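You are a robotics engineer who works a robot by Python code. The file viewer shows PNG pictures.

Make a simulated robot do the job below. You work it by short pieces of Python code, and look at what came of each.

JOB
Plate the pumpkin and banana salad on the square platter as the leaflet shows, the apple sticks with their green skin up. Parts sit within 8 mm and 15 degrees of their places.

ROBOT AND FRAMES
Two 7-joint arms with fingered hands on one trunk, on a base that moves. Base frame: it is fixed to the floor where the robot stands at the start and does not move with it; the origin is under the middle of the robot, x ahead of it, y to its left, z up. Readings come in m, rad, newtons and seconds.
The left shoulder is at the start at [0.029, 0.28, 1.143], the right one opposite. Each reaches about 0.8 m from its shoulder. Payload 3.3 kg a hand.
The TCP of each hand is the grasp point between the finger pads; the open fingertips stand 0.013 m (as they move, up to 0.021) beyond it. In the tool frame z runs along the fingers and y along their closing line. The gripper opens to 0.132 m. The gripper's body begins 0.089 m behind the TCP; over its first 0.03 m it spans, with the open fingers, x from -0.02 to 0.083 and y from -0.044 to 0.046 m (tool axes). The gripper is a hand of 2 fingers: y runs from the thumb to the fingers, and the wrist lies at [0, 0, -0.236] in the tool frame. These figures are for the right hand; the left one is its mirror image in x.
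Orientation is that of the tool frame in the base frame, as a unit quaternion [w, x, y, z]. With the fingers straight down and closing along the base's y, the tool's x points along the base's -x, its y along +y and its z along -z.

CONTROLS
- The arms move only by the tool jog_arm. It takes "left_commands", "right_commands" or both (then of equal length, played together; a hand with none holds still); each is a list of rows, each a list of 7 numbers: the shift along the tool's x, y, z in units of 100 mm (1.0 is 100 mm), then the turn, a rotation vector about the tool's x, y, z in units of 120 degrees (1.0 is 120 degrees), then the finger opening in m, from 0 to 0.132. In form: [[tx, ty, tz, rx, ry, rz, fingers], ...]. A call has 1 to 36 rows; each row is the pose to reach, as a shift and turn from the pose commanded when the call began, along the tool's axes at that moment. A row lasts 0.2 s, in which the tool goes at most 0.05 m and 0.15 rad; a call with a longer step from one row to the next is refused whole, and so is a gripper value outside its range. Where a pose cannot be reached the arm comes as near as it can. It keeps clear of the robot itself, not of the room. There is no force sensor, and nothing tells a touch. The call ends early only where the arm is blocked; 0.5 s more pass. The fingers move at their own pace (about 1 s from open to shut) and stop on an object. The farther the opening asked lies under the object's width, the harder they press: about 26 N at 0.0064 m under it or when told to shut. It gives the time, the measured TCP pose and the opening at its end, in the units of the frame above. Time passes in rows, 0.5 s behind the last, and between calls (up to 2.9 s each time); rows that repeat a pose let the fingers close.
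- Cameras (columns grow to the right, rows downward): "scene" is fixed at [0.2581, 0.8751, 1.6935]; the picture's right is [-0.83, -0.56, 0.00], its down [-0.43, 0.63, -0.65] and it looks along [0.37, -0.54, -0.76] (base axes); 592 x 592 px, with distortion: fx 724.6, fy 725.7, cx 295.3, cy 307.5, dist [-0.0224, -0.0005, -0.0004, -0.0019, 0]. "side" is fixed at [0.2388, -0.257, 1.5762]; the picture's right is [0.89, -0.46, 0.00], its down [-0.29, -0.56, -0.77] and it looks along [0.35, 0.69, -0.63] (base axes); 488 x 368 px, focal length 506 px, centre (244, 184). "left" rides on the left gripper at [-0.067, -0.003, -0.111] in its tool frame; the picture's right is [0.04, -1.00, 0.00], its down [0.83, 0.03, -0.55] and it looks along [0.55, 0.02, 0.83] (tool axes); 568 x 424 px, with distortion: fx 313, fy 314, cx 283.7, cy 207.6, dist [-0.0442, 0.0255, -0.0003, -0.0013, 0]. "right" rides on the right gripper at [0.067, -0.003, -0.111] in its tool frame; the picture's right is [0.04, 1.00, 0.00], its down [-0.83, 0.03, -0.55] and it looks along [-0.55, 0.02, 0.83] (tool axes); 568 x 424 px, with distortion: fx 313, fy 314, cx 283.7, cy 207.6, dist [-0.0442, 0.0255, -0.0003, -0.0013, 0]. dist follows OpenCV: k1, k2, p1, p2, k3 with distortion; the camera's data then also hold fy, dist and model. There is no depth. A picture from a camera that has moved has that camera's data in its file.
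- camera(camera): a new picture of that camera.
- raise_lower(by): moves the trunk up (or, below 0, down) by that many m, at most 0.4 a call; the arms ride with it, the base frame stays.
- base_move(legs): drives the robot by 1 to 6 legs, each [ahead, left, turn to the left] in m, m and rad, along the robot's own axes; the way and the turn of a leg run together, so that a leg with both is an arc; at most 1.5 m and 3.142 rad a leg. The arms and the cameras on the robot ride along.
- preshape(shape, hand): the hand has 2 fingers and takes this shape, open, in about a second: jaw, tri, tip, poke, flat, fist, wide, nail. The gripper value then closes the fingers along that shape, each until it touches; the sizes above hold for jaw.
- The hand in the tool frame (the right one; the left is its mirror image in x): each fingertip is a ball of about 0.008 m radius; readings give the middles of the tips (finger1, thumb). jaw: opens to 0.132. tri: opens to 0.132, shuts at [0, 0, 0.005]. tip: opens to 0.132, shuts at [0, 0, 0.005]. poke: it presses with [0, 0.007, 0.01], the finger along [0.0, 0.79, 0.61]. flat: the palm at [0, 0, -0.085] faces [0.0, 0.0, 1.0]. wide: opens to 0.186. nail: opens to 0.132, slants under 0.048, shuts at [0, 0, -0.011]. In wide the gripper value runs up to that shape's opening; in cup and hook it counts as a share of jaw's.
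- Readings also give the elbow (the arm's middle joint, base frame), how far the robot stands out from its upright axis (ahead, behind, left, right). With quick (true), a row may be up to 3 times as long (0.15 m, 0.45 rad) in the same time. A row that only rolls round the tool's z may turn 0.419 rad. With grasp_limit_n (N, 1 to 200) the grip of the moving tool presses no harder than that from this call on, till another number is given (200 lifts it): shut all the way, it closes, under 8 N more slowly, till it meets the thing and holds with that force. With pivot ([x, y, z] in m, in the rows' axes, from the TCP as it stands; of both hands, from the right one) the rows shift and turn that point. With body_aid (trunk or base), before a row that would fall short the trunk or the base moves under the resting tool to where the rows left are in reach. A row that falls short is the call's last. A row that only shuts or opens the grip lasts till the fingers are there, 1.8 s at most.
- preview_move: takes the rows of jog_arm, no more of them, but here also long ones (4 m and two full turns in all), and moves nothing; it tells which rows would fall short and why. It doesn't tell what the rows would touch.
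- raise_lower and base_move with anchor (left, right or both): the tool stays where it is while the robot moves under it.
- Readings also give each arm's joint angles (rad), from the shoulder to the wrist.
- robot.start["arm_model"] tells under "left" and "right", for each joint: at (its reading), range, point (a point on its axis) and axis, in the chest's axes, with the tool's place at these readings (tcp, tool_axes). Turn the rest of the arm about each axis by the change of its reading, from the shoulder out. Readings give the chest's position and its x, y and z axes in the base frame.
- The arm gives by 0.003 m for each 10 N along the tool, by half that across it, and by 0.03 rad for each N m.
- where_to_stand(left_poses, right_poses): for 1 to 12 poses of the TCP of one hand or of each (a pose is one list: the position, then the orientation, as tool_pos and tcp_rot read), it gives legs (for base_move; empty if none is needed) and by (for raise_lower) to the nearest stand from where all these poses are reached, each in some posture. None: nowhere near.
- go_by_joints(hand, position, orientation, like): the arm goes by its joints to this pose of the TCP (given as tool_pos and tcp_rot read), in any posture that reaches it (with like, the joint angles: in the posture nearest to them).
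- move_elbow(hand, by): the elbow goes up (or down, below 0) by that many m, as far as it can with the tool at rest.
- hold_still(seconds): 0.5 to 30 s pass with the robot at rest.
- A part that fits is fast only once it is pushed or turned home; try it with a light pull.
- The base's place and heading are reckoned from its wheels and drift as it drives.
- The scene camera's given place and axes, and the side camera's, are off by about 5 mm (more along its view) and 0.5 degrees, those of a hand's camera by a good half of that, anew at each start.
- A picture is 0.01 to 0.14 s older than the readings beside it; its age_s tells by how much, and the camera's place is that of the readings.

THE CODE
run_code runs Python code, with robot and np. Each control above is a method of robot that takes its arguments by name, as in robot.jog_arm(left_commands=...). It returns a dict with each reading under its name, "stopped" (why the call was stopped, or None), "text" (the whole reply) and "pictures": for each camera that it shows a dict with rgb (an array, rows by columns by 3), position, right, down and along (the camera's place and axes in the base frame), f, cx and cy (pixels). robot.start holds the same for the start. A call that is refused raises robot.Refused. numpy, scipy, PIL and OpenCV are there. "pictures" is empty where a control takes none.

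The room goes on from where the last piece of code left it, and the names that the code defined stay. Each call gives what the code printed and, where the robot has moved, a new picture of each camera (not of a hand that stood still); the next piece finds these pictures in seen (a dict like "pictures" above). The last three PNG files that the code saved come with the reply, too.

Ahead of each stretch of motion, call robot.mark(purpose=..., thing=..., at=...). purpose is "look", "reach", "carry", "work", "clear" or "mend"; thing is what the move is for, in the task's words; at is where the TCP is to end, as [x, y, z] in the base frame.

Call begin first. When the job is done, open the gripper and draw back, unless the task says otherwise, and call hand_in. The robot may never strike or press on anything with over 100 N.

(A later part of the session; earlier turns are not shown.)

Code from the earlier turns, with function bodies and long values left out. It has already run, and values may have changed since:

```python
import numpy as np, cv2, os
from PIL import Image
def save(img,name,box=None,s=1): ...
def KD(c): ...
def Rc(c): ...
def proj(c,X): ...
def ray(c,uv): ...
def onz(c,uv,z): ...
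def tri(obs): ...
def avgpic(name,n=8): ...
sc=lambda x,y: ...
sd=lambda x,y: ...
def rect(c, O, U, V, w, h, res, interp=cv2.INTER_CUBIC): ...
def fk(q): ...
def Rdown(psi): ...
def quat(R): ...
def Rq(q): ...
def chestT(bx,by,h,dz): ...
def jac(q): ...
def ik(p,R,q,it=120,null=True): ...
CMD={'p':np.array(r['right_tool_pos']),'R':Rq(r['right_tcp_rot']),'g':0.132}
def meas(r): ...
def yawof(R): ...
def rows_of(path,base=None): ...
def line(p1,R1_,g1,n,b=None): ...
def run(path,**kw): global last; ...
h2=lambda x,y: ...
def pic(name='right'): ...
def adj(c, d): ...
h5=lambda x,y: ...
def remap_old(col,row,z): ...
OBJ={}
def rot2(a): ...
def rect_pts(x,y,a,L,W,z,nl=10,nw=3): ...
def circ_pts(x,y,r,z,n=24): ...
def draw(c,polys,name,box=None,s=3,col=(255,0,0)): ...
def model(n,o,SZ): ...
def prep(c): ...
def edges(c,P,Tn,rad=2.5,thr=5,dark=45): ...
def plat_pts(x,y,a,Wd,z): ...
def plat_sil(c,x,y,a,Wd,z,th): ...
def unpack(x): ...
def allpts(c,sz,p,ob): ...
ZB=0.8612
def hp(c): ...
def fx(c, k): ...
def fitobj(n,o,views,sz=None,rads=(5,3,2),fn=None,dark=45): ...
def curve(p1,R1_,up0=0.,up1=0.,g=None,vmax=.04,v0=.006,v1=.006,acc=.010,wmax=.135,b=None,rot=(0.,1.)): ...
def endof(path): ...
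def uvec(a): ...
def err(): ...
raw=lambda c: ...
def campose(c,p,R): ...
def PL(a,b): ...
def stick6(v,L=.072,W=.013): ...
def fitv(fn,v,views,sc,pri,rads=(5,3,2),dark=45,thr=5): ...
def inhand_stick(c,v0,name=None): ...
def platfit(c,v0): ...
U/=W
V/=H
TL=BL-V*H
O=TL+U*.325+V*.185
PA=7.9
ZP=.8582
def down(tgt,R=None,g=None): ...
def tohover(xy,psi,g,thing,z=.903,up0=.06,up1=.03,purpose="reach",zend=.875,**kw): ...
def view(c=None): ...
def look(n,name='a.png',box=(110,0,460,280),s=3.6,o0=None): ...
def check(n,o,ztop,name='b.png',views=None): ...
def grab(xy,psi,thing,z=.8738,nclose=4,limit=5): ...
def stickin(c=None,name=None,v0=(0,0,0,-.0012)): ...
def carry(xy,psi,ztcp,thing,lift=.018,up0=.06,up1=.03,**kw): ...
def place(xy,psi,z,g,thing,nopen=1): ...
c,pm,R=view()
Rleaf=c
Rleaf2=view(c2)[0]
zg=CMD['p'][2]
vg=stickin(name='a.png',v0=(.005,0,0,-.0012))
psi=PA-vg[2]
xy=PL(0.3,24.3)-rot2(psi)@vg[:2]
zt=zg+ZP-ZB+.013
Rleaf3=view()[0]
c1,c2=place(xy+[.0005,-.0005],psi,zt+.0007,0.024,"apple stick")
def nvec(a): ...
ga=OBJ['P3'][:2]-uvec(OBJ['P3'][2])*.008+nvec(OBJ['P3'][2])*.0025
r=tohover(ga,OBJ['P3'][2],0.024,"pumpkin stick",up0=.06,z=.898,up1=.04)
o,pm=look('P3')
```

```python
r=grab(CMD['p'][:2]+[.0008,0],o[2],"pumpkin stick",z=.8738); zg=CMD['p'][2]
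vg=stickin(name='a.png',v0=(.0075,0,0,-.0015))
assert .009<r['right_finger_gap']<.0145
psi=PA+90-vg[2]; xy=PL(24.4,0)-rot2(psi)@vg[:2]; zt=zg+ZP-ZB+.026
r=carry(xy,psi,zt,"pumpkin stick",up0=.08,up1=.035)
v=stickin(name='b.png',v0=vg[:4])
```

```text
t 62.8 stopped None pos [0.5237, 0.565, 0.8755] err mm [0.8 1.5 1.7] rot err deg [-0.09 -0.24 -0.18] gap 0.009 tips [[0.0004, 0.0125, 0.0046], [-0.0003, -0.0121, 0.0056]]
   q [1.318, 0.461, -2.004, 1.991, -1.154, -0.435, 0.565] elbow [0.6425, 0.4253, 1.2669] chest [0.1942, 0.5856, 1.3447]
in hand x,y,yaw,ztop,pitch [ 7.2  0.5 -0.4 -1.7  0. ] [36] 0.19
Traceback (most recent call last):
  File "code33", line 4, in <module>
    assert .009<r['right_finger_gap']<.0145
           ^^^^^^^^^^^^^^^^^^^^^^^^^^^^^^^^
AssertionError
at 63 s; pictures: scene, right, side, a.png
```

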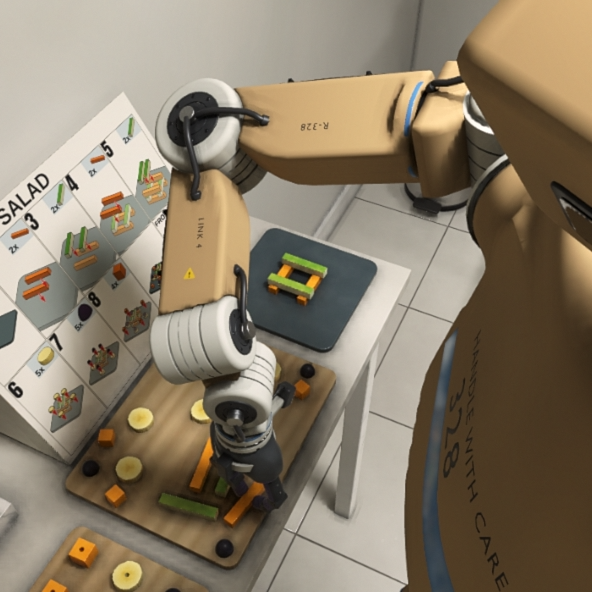

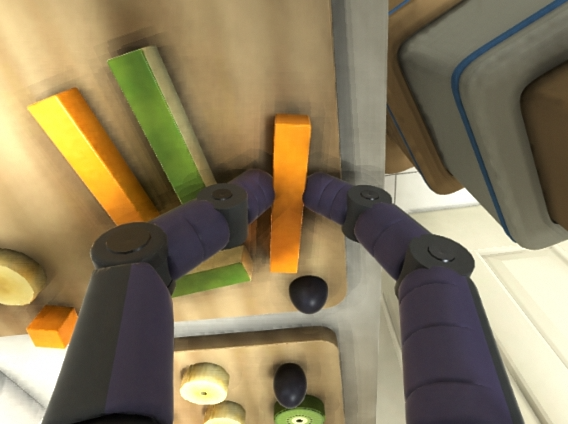

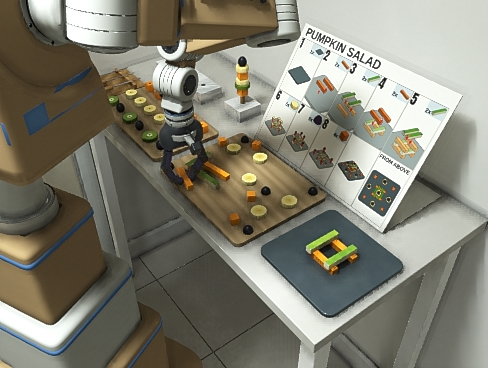

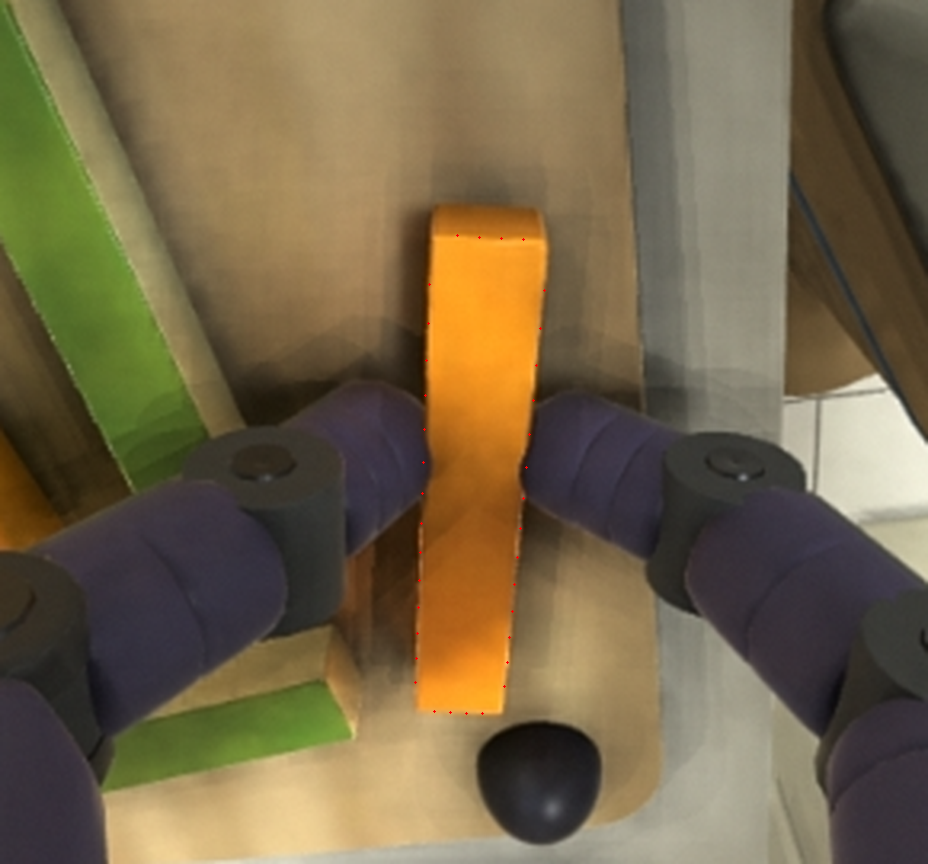

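```python
cg=pic()
psi=PA+90-vg[2]; xy=PL(24.4,0)-rot2(psi)@vg[:2]; zt=zg+ZP-ZB+.026
r=carry(xy,psi,zt,"pumpkin stick",up0=.08,up1=.035)
def cmp(cg,name='b.png'):
    c=pic(); save(np.hstack([cg['rgb'][50:320,140:430],c['rgb'][50:320,140:430]]),name,None,2.4); return c
c=cmp(cg); v=stickin(c,v0=vg[:4])
```

```text
t 66.5 stopped None pos [0.7013, 0.2299, 0.9157] err mm [-2.1 -0.6  0.9] rot err deg [ 0.17 -0.15 -0.09] gap 0.0068 tips [[0.0004, 0.0125, 0.0046], [-0.0003, -0.0121, 0.0056]]
   q [1.457, 1.571, -2.002, 1.651, -1.021, -0.042, -1.035] elbow [0.5509, 0.139, 1.3278] chest [0.1948, 0.5826, 1.3425]
in hand x,y,yaw,ztop,pitch [ 7.6  1.  -0.1 -2.8  0. ] [34] 0.25
at 66 s; pictures: scene, right, side, b.png
```

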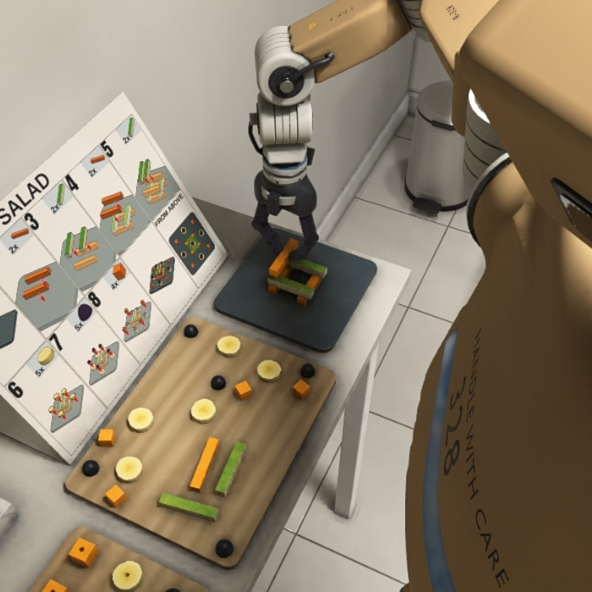

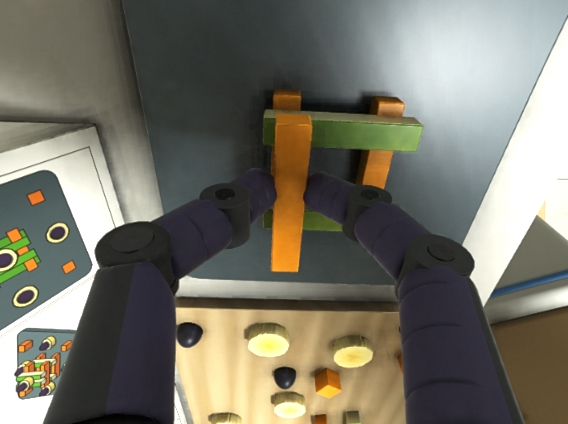

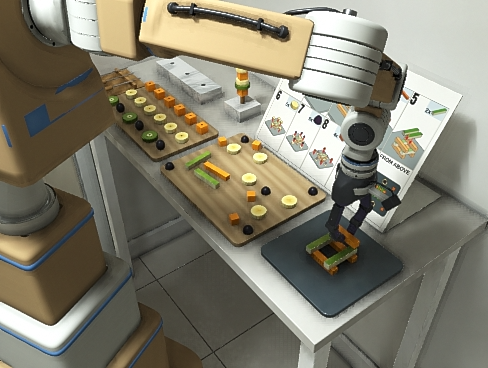

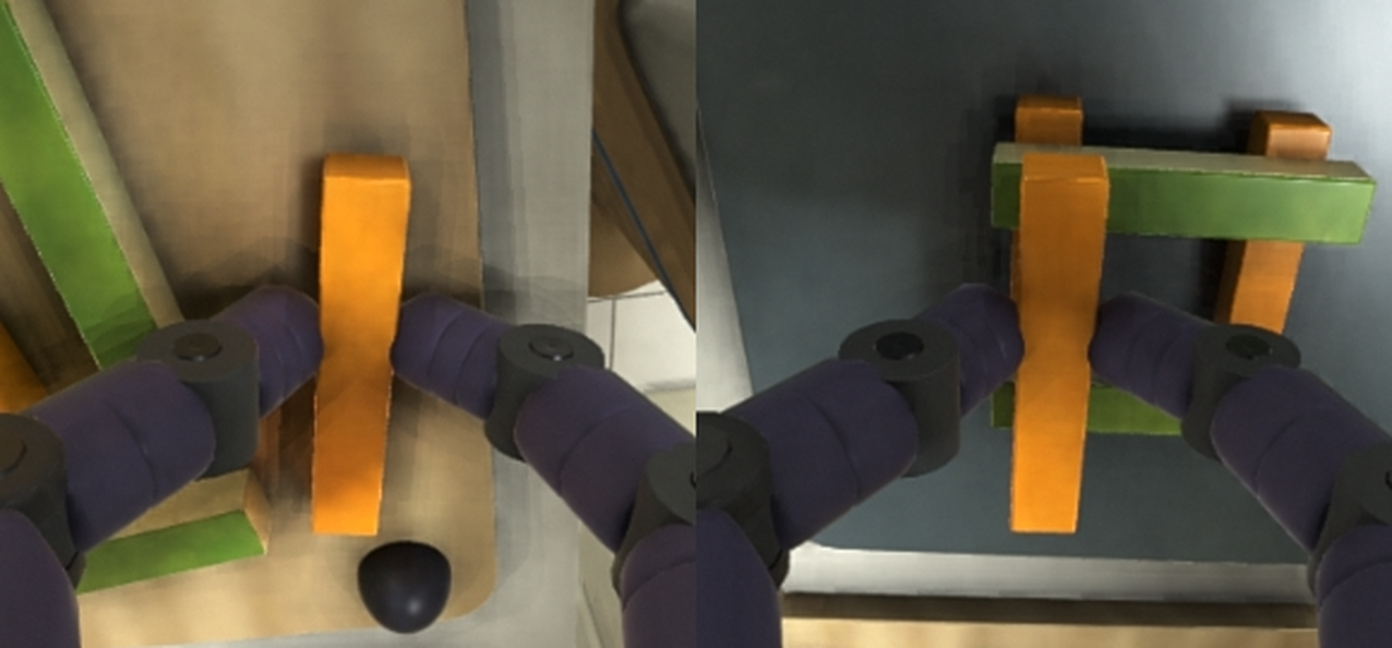

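```python
c1,c2=place(xy+[.0008,0],psi,zt+.0015,0.024,"pumpkin stick")
ga=OBJ['P2'][:2]-nvec(OBJ['P2'][2])*.0045
r=tohover(ga,OBJ['P2'][2],0.024,"pumpkin stick",up0=.06,z=.893,up1=.05)
oA,pm=look('A3'); o,pm=look('P2')
check('P3',[*PL(24.4,0),PA+90],ZP+.039,views='D')
print('gap',(oA[:2]-o[:2])@nvec(o[2])-.013)
```

```text
t 67.3 stopped None pos [0.7023, 0.2301, 0.8995] err mm [-1.9 -0.4  1.2] rot err deg [ 0.16  0.01 -0.25] gap 0.0068 tips [[0.0004, 0.0125, 0.0046], [-0.0003, -0.0121, 0.0056]]
   q [1.412, 1.532, -2.032, 1.614, -0.946, -0.031, -1.031] elbow [0.5629, 0.1427, 1.3236] chest [0.1945, 0.5828, 1.3426]
t 68.4 stopped None pos [0.7022, 0.2297, 0.8981] err mm [-2.  -0.8 -0.2] rot err deg [ 0.17 -0.15 -0.09] gap 0.0227 tips [[0.0001, 0.0214, 0.0057], [-0.0002, -0.0212, 0.0049]]
   q [1.407, 1.531, -2.033, 1.614, -0.937, -0.033, -1.03] elbow [0.563, 0.1477, 1.3207] chest [0.1947, 0.5827, 1.3425]
t 71.5 stopped None pos [0.6009, 0.5627, 0.894] err mm [ 0.3 -0.6  1. ] rot err deg [-0.25  0.04 -0.42] gap 0.0243 tips [[0.0001, 0.0206, 0.0053], [-0.0007, -0.0203, 0.0042]]
   q [1.405, 0.588, -1.967, 1.833, -1.131, -0.258, -0.073] elbow [0.6568, 0.3943, 1.2911] chest [0.195, 0.5851, 1.3423]
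A3 seen [565.8 548.3 106.1] map [565.5 548.  106. ] [20] 0.4977839320035041 rel. to tcp (fwd,left) [-2.7 37.8]
P2 seen [597.1 562.  109.1] map [596.4 561.8 109.1] [25] 0.21630502752083366 rel. to tcp (fwd,left) [0.2 3.8]
P3 on platter (a,b mm, yaw) [24.9  0.9] 90.1 [26] 0.14112535797450296
gap 0.021070974140271002
at 71 s; pictures: scene, right, side, c.png, a.png, b.png
```

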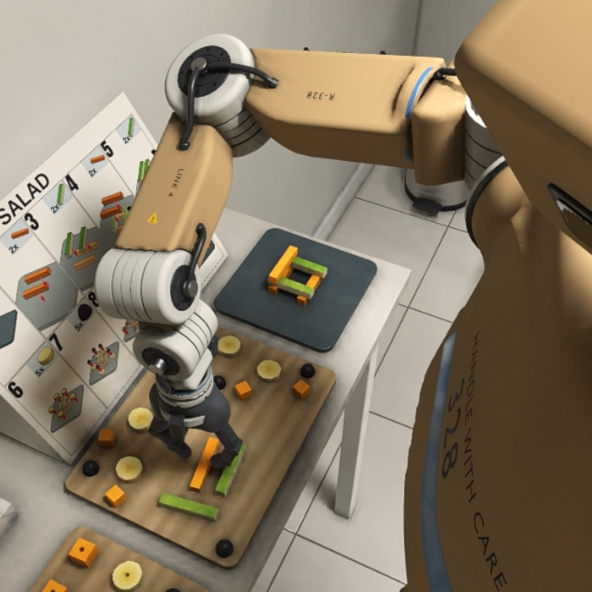

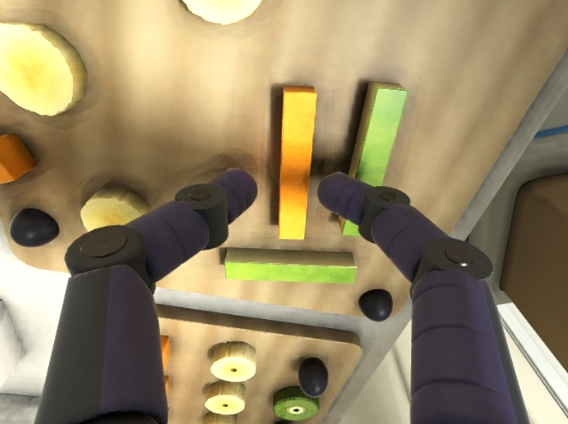

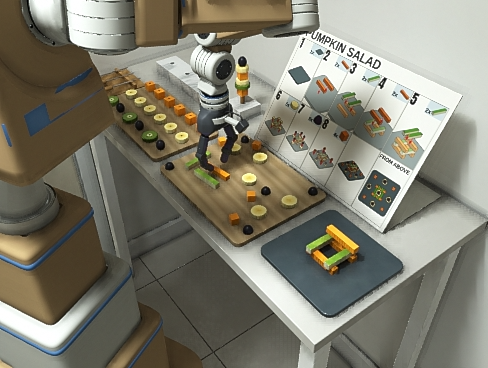

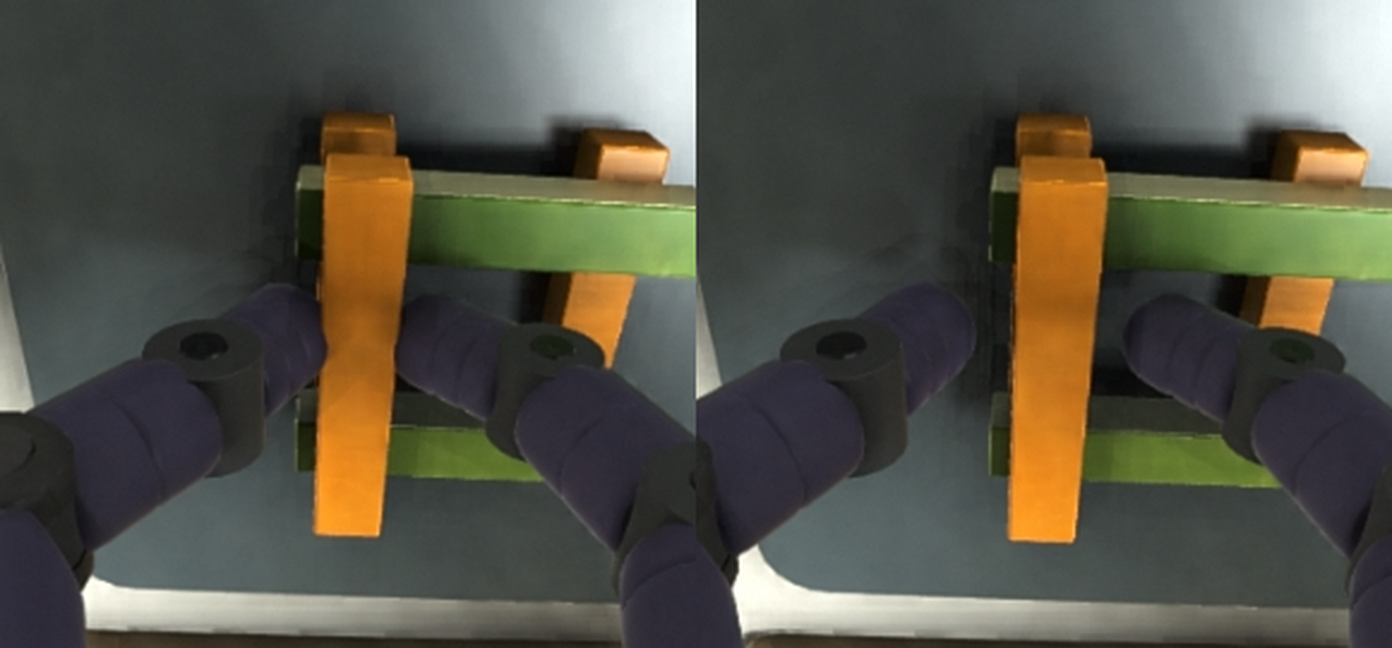

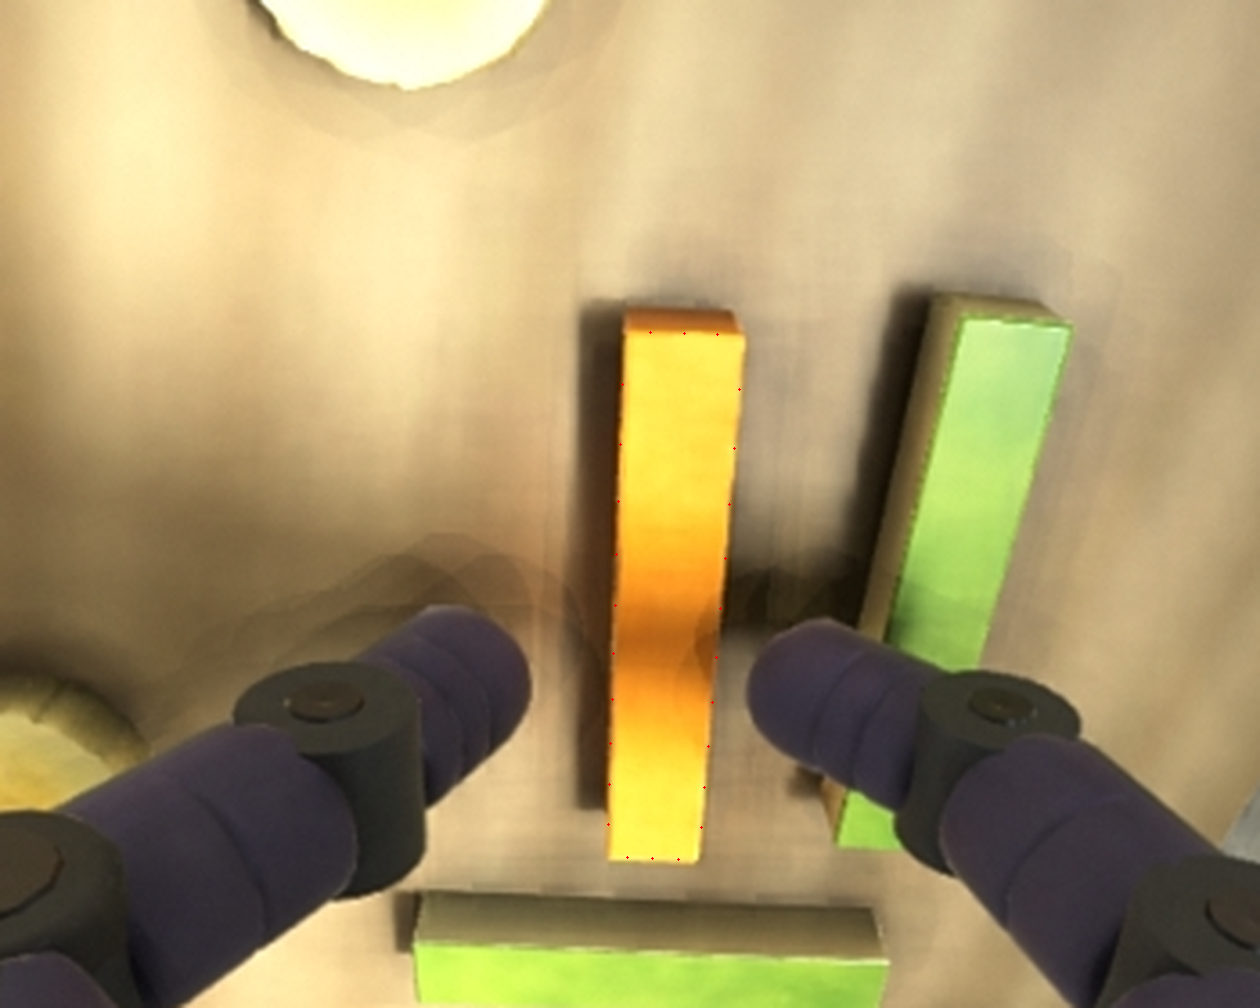

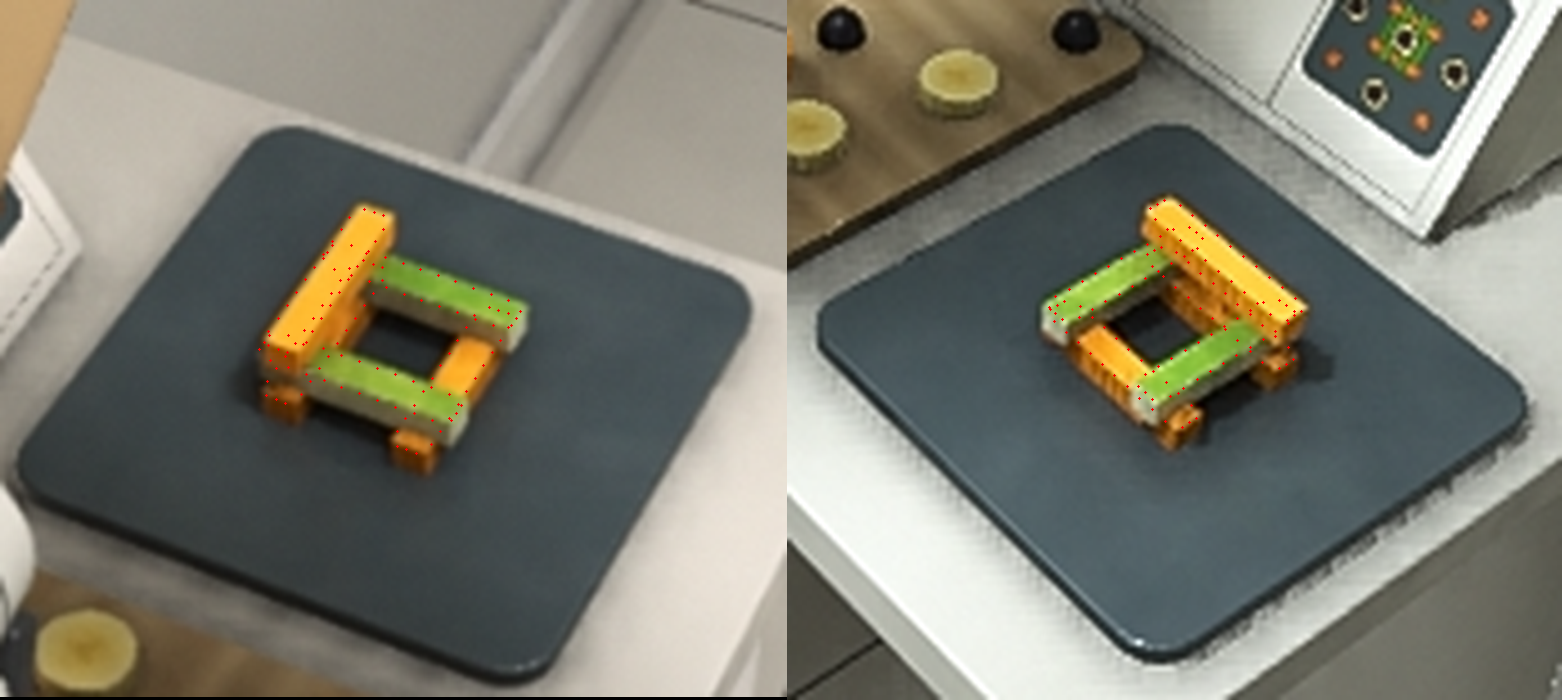

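```python
r=grab(CMD['p'][:2]-nvec(o[2])*.0007,o[2],"pumpkin stick",z=.8738); zg=CMD['p'][2]
cg=pic(); vg=stickin(cg,name='a.png',v0=(0,0.001,0,-.0015))
tipgap=lambda r:r['right_fingertips'][0][1]-r['right_fingertips'][1][1]-.016
assert .007<tipgap(r)<.0135 and abs(vg[2])<4
psi=PA+90-vg[2]; xy=PL(-24.4,0)-rot2(psi)@vg[:2]; zt=zg+ZP-ZB+.026
r=carry(xy,psi,zt,"pumpkin stick",up0=.08,up1=.04)
c=cmp(cg); v=stickin(c,v0=vg[:4])
```

```text
t 73.7 stopped None pos [0.6016, 0.5633, 0.8753] err mm [ 0.3 -0.2  1.5] rot err deg [ 0.04  0.25 -0.15] gap 0.0115 tips [[-0.0002, 0.0125, 0.0053], [0.0003, -0.013, 0.0041]]
   q [1.381, 0.571, -2.005, 1.78, -1.07, -0.267, -0.119] elbow [0.6527, 0.3971, 1.2816] chest [0.1939, 0.5856, 1.3422]
in hand x,y,yaw,ztop,pitch [-0.6  0.3 -0.5 -1.3 -0.1] [36] 0.19
t 77.2 stopped None pos [0.653, 0.2297, 0.914] err mm [-0.8 -1.8 -0.8] rot err deg [-0.1   0.24  0.03] gap 0.0114 tips [[-0.0002, 0.0125, 0.0053], [0.0003, -0.013, 0.0041]]
   q [1.541, 1.691, -2.103, 1.868, -1.028, -0.155, -0.981] elbow [0.5234, 0.1199, 1.3286] chest [0.1941, 0.5825, 1.3426]
in hand x,y,yaw,ztop,pitch [-3.9 -0.  -0.4  1.7 -0.7] [35] 0.44
at 77 s; pictures: scene, right, side, a.png, b.png
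```

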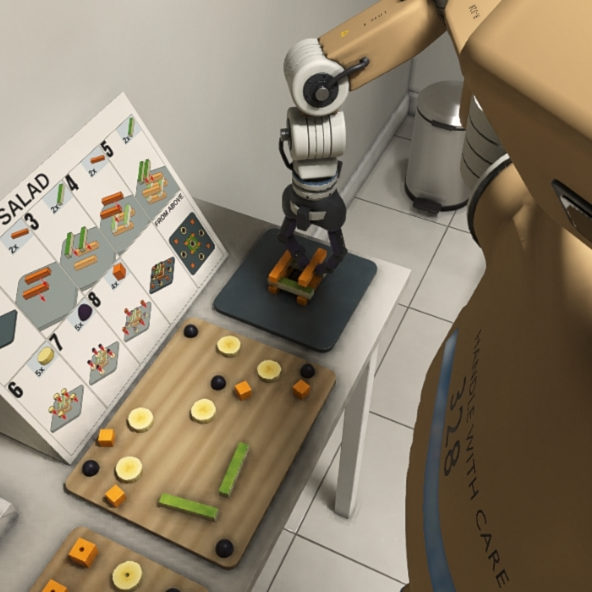

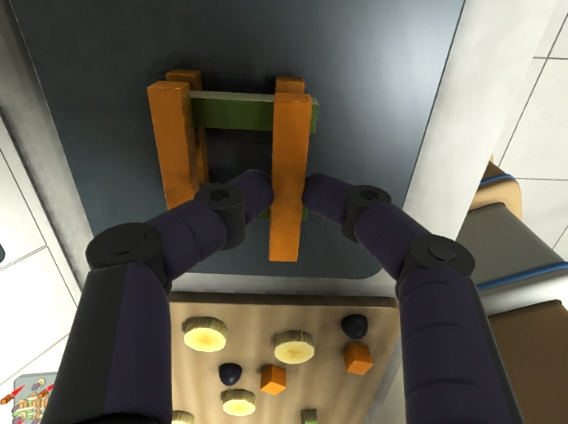

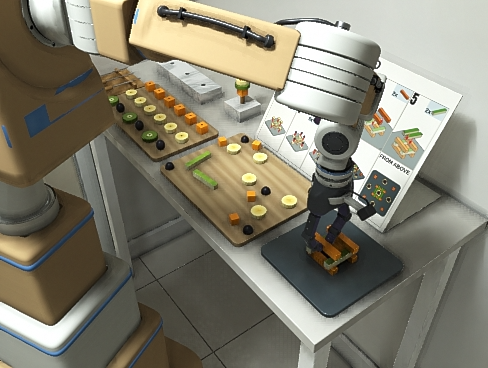

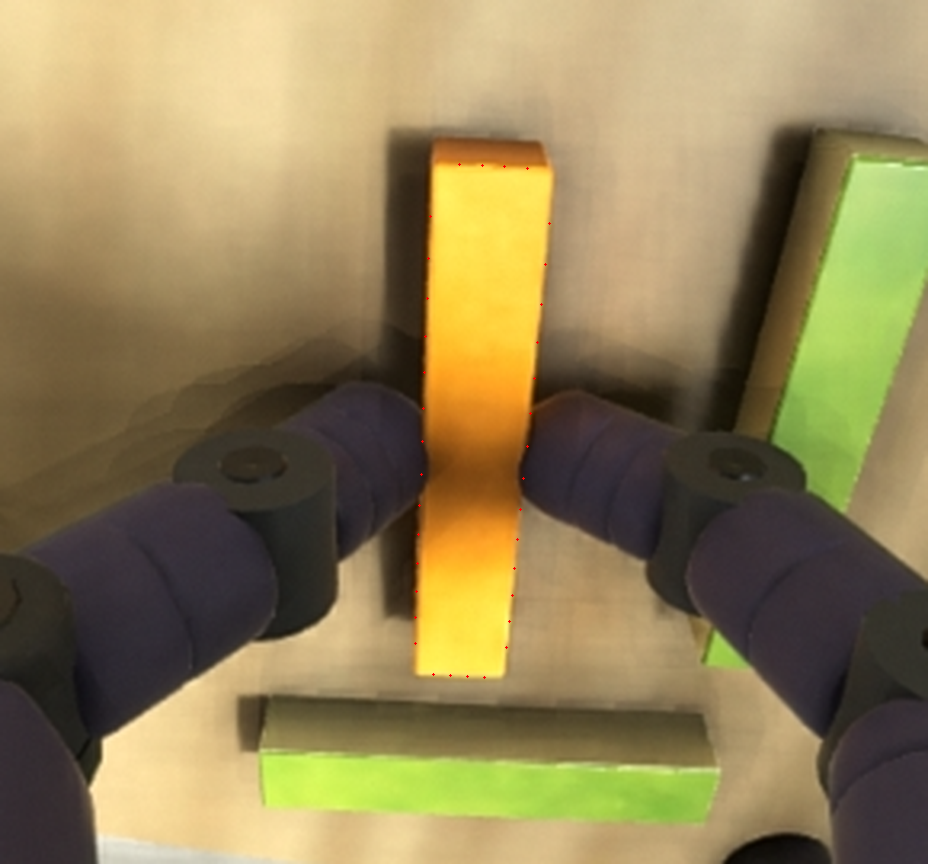

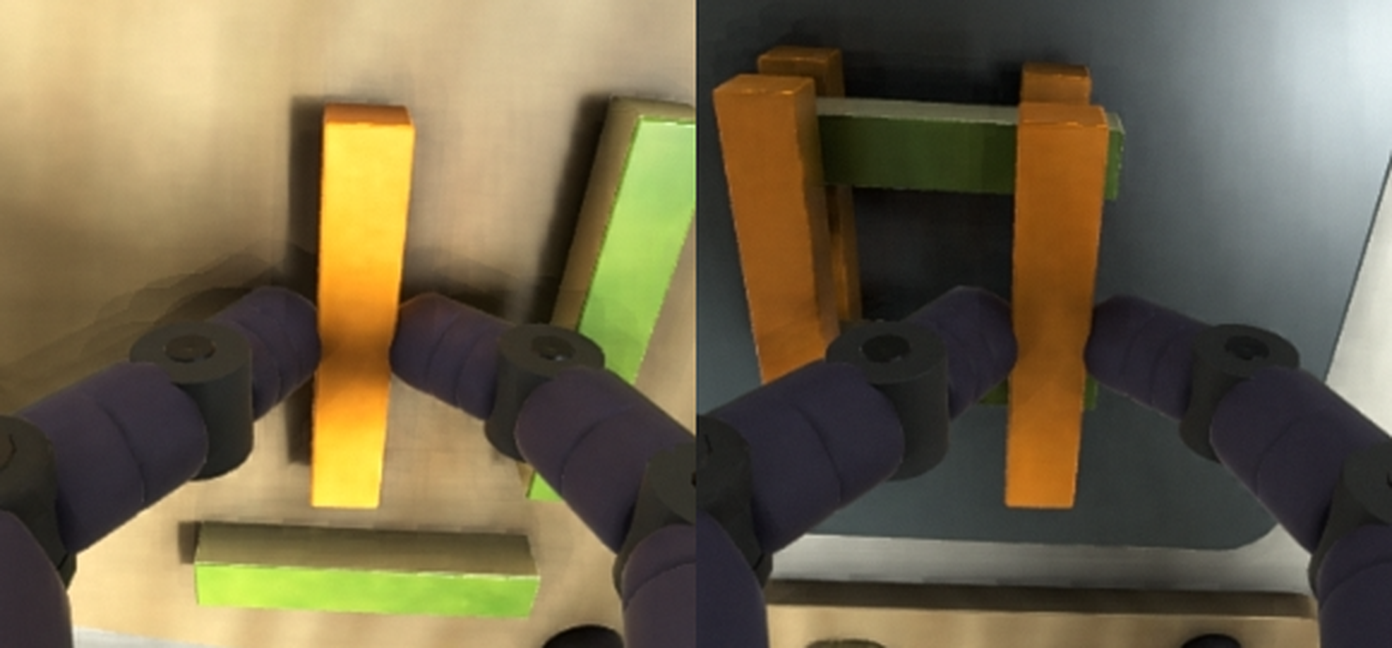

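```python
S=fx(pic('scene'),'S'); D=fx(pic('side'),'D')
o3,n_,m=fitobj('A3',OBJ['A3']+[-.005,-.002,0],[(S,.8),(D,.5)],dark=0); print(o3,n_,m); OBJ['A3']=o3
c1,c2=place(xy+[.0003,.0005],psi,zt+.0012,0.024,"pumpkin stick")
r=tohover(OBJ['A2'][:2],OBJ['A2'][2],0.024,"apple stick",up0=.06,up1=.04)
o,pm=look('A2')
check('P2',[*PL(-24.4,0),PA+90],ZP+.039,views='D')
```

```text
[  0.561   0.546 106.318] [24, 25] 0.10587028621564387
t 78.0 stopped None pos [0.6515, 0.2314, 0.8991] err mm [-2.6 -0.6  1.1] rot err deg [-0.19  0.31  0.03] gap 0.0115 tips [[0.0001, 0.0119, 0.005], [0.0003, -0.013, 0.0041]]
   q [1.503, 1.649, -2.149, 1.84, -0.941, -0.157, -0.976] elbow [0.5311, 0.1232, 1.3262] chest [0.1942, 0.5827, 1.3427]
t 79.0 stopped None pos [0.6523, 0.2299, 0.8989] err mm [-1.8 -2.1  0.9] rot err deg [-0.1   0.24  0.03] gap 0.0252 tips [[0.0001, 0.0198, 0.005], [0.0001, -0.0198, 0.0035]]
   q [1.501, 1.649, -2.15, 1.838, -0.935, -0.157, -0.977] elbow [0.5347, 0.1249, 1.3259] chest [0.1941, 0.5825, 1.3426]
t 82.5 stopped None pos [0.5746, 0.6178, 0.9036] err mm [-1.3 -0.   0.6] rot err deg [ 0.02 -0.11  0.15] gap 0.0257 tips [[0.0001, 0.0198, 0.005], [0.0001, -0.0198, 0.0035]]
   q [1.381, 0.408, -1.876, 1.747, -1.223, -0.246, 1.614] elbow [0.6438, 0.4416, 1.2844] chest [0.1944, 0.5866, 1.3448]
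A2 seen [577.1 617.4  18.1] map [575.9 617.8  18. ] [26] 0.22007694947514653 rel. to tcp (fwd,left) [ 1.6 -1. ]
P2 on platter (a,b mm, yaw) [-24.1   1.6] 90.5 [26] 0.18437924487415025
at 82 s; pictures: scene, right, side, c.png, a.png, b.png
```

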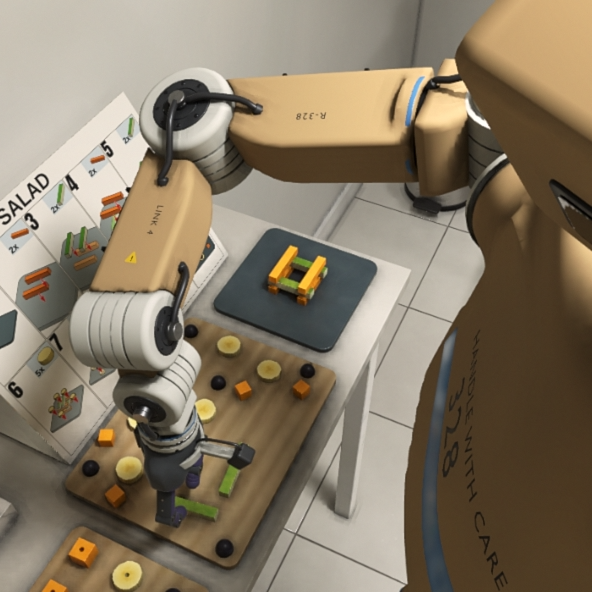

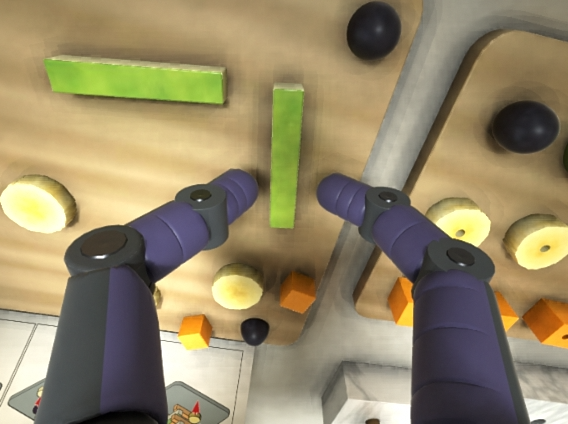

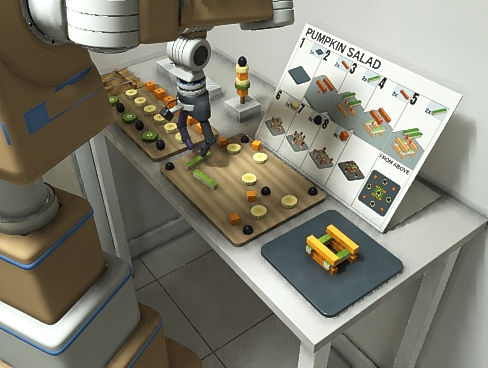

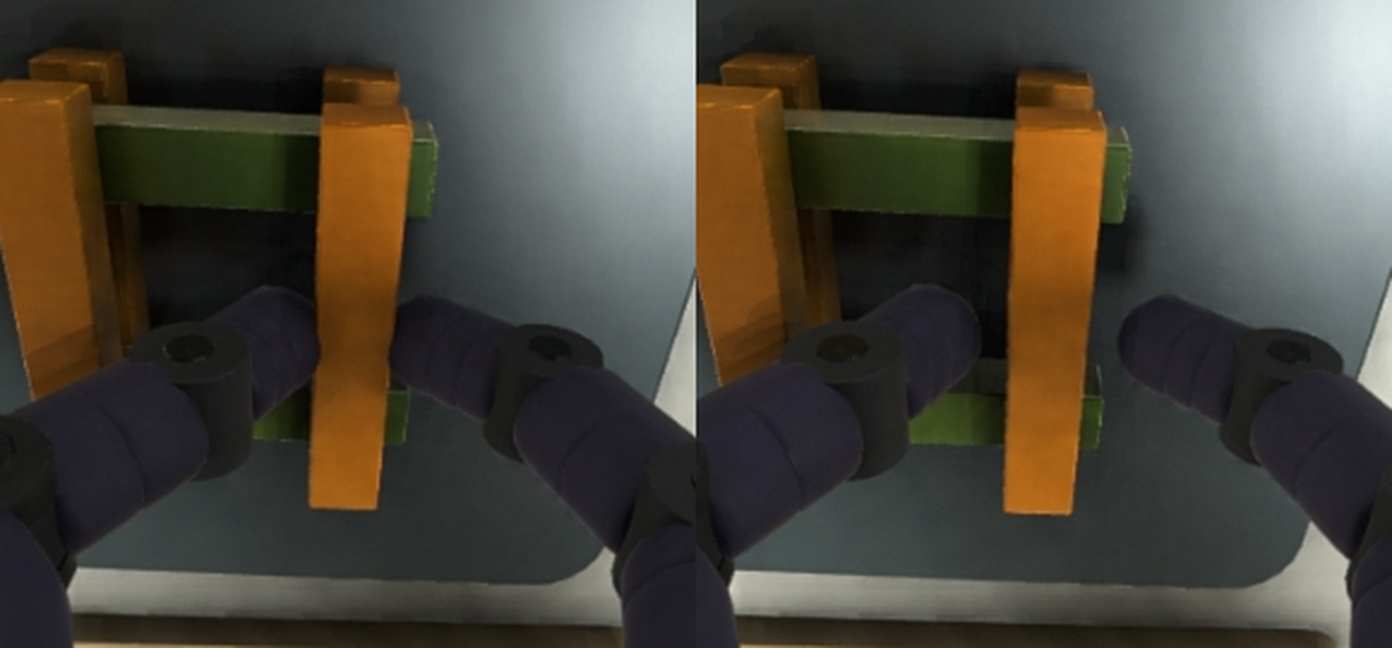

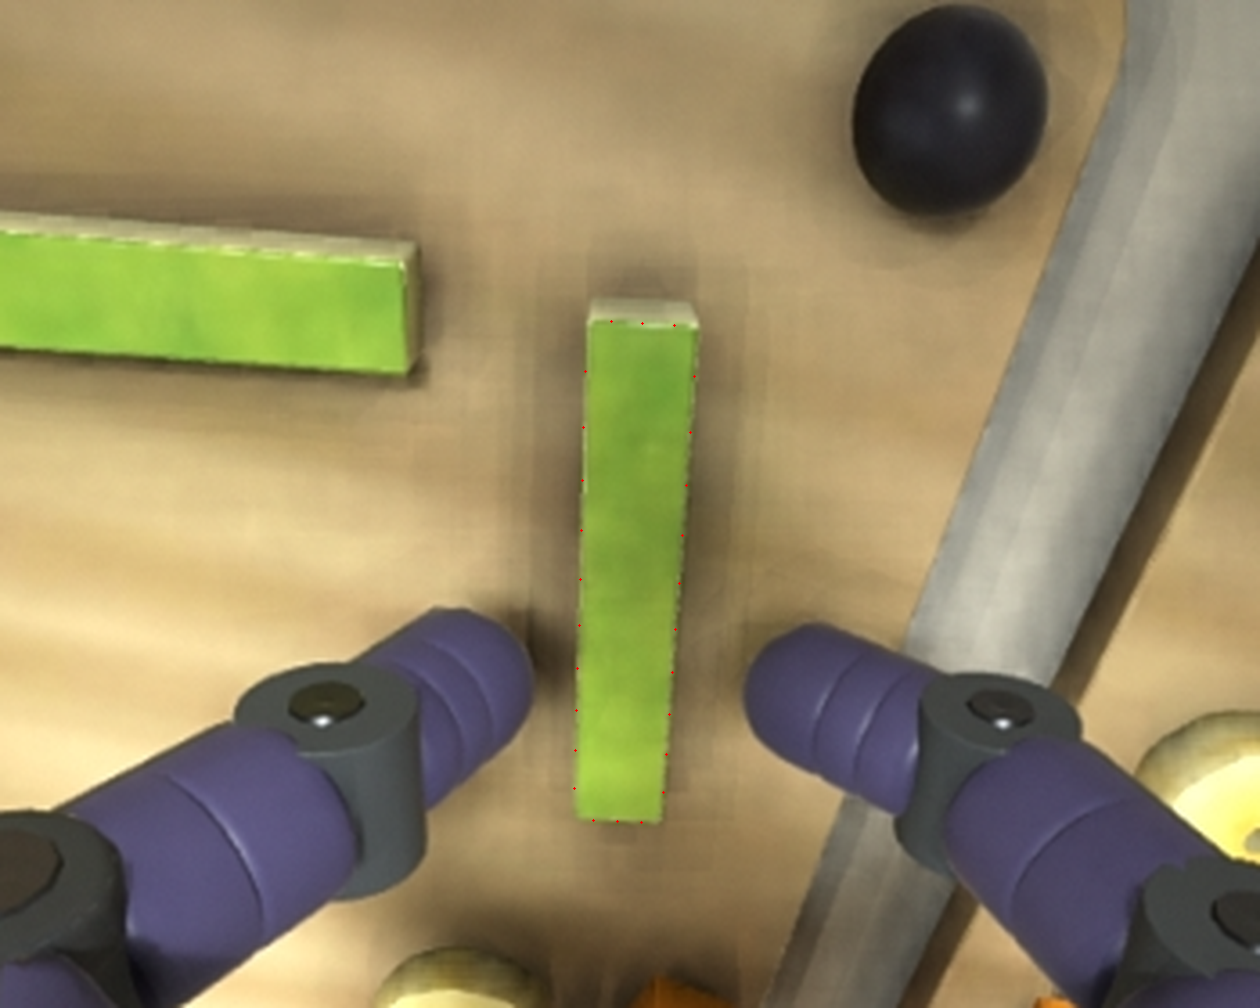

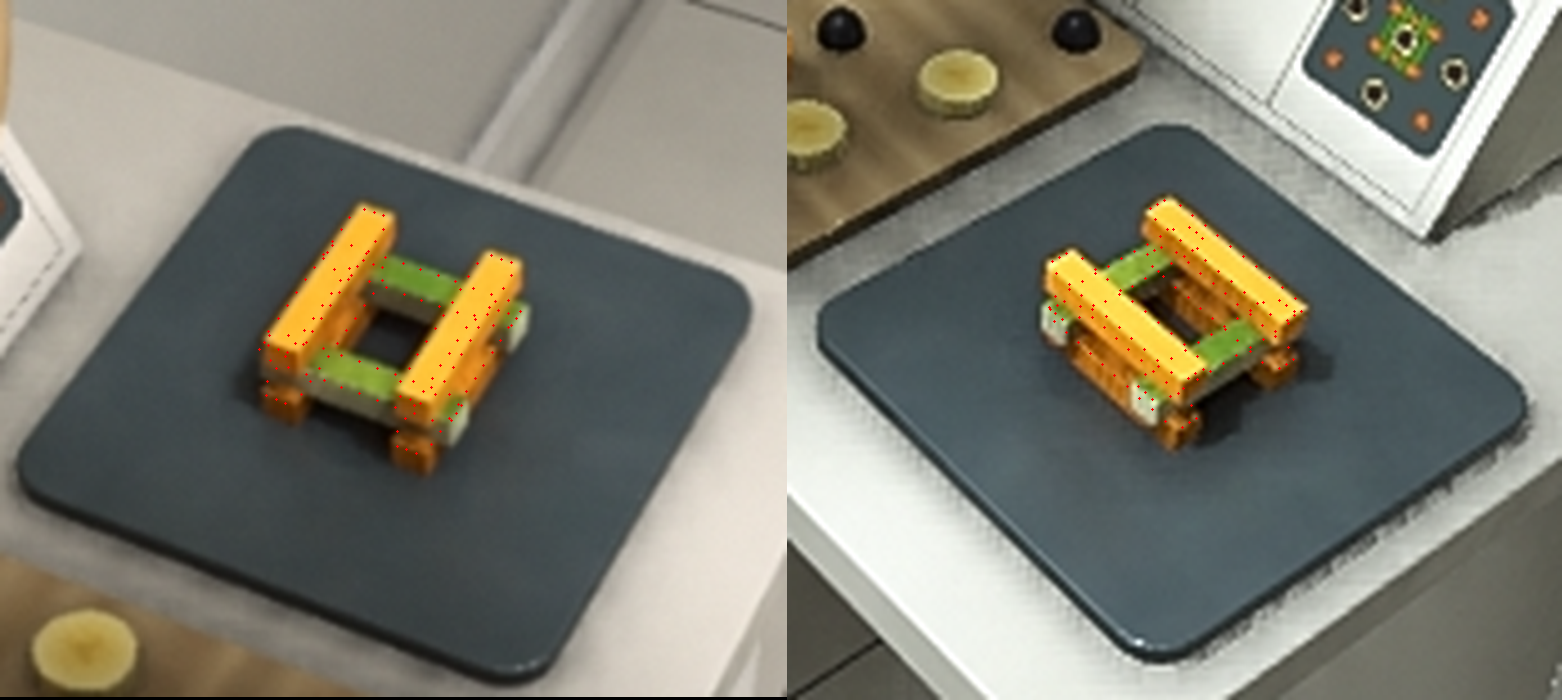

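```python
r=grab(o[:2]+[0,-.0005],o[2],"apple stick",z=.8738); zg=CMD['p'][2]
cg=pic(); vg=stickin(cg,name='a.png',v0=(0,0,0,-.0015))
assert .007<tipgap(r)<.0135 and abs(vg[2])<4
psi=PA-vg[2]; xy=PL(0.8,-11.5)-rot2(psi)@vg[:2]; zt=zg+ZP-ZB+.039
r=carry(xy,psi,zt,"apple stick",up0=.09,up1=.04)
c=cmp(cg)
```

```text
t 84.8 stopped None pos [0.5761, 0.6198, 0.8757] err mm [-1.   2.9  1.9] rot err deg [ 0.13 -0.1   0.12] gap 0.0104 tips [[0.0005, 0.013, 0.0048], [0.0, -0.0118, 0.0037]]
   q [1.335, 0.389, -1.925, 1.665, -1.145, -0.267, 1.55] elbow [0.6388, 0.4468, 1.2699] chest [0.1928, 0.5854, 1.3433]
in hand x,y,yaw,ztop,pitch [ 0.4  0.8  0.3 -2.  -0. ] [36] 0.23
t 88.9 stopped None pos [0.6795, 0.2221, 0.9266] err mm [-0.3  0.1 -1.2] rot err deg [-0.02  0.34 -0.02] gap 0.0099 tips [[0.0005, 0.013, 0.0048], [0.0, -0.0118, 0.0037]]
   q [1.41, 1.656, -1.92, 1.765, -1.068, -0.082, 0.56] elbow [0.5329, 0.1238, 1.3326] chest [0.1949, 0.5827, 1.3432]
at 89 s; pictures: scene, right, side, a.png, b.png
```

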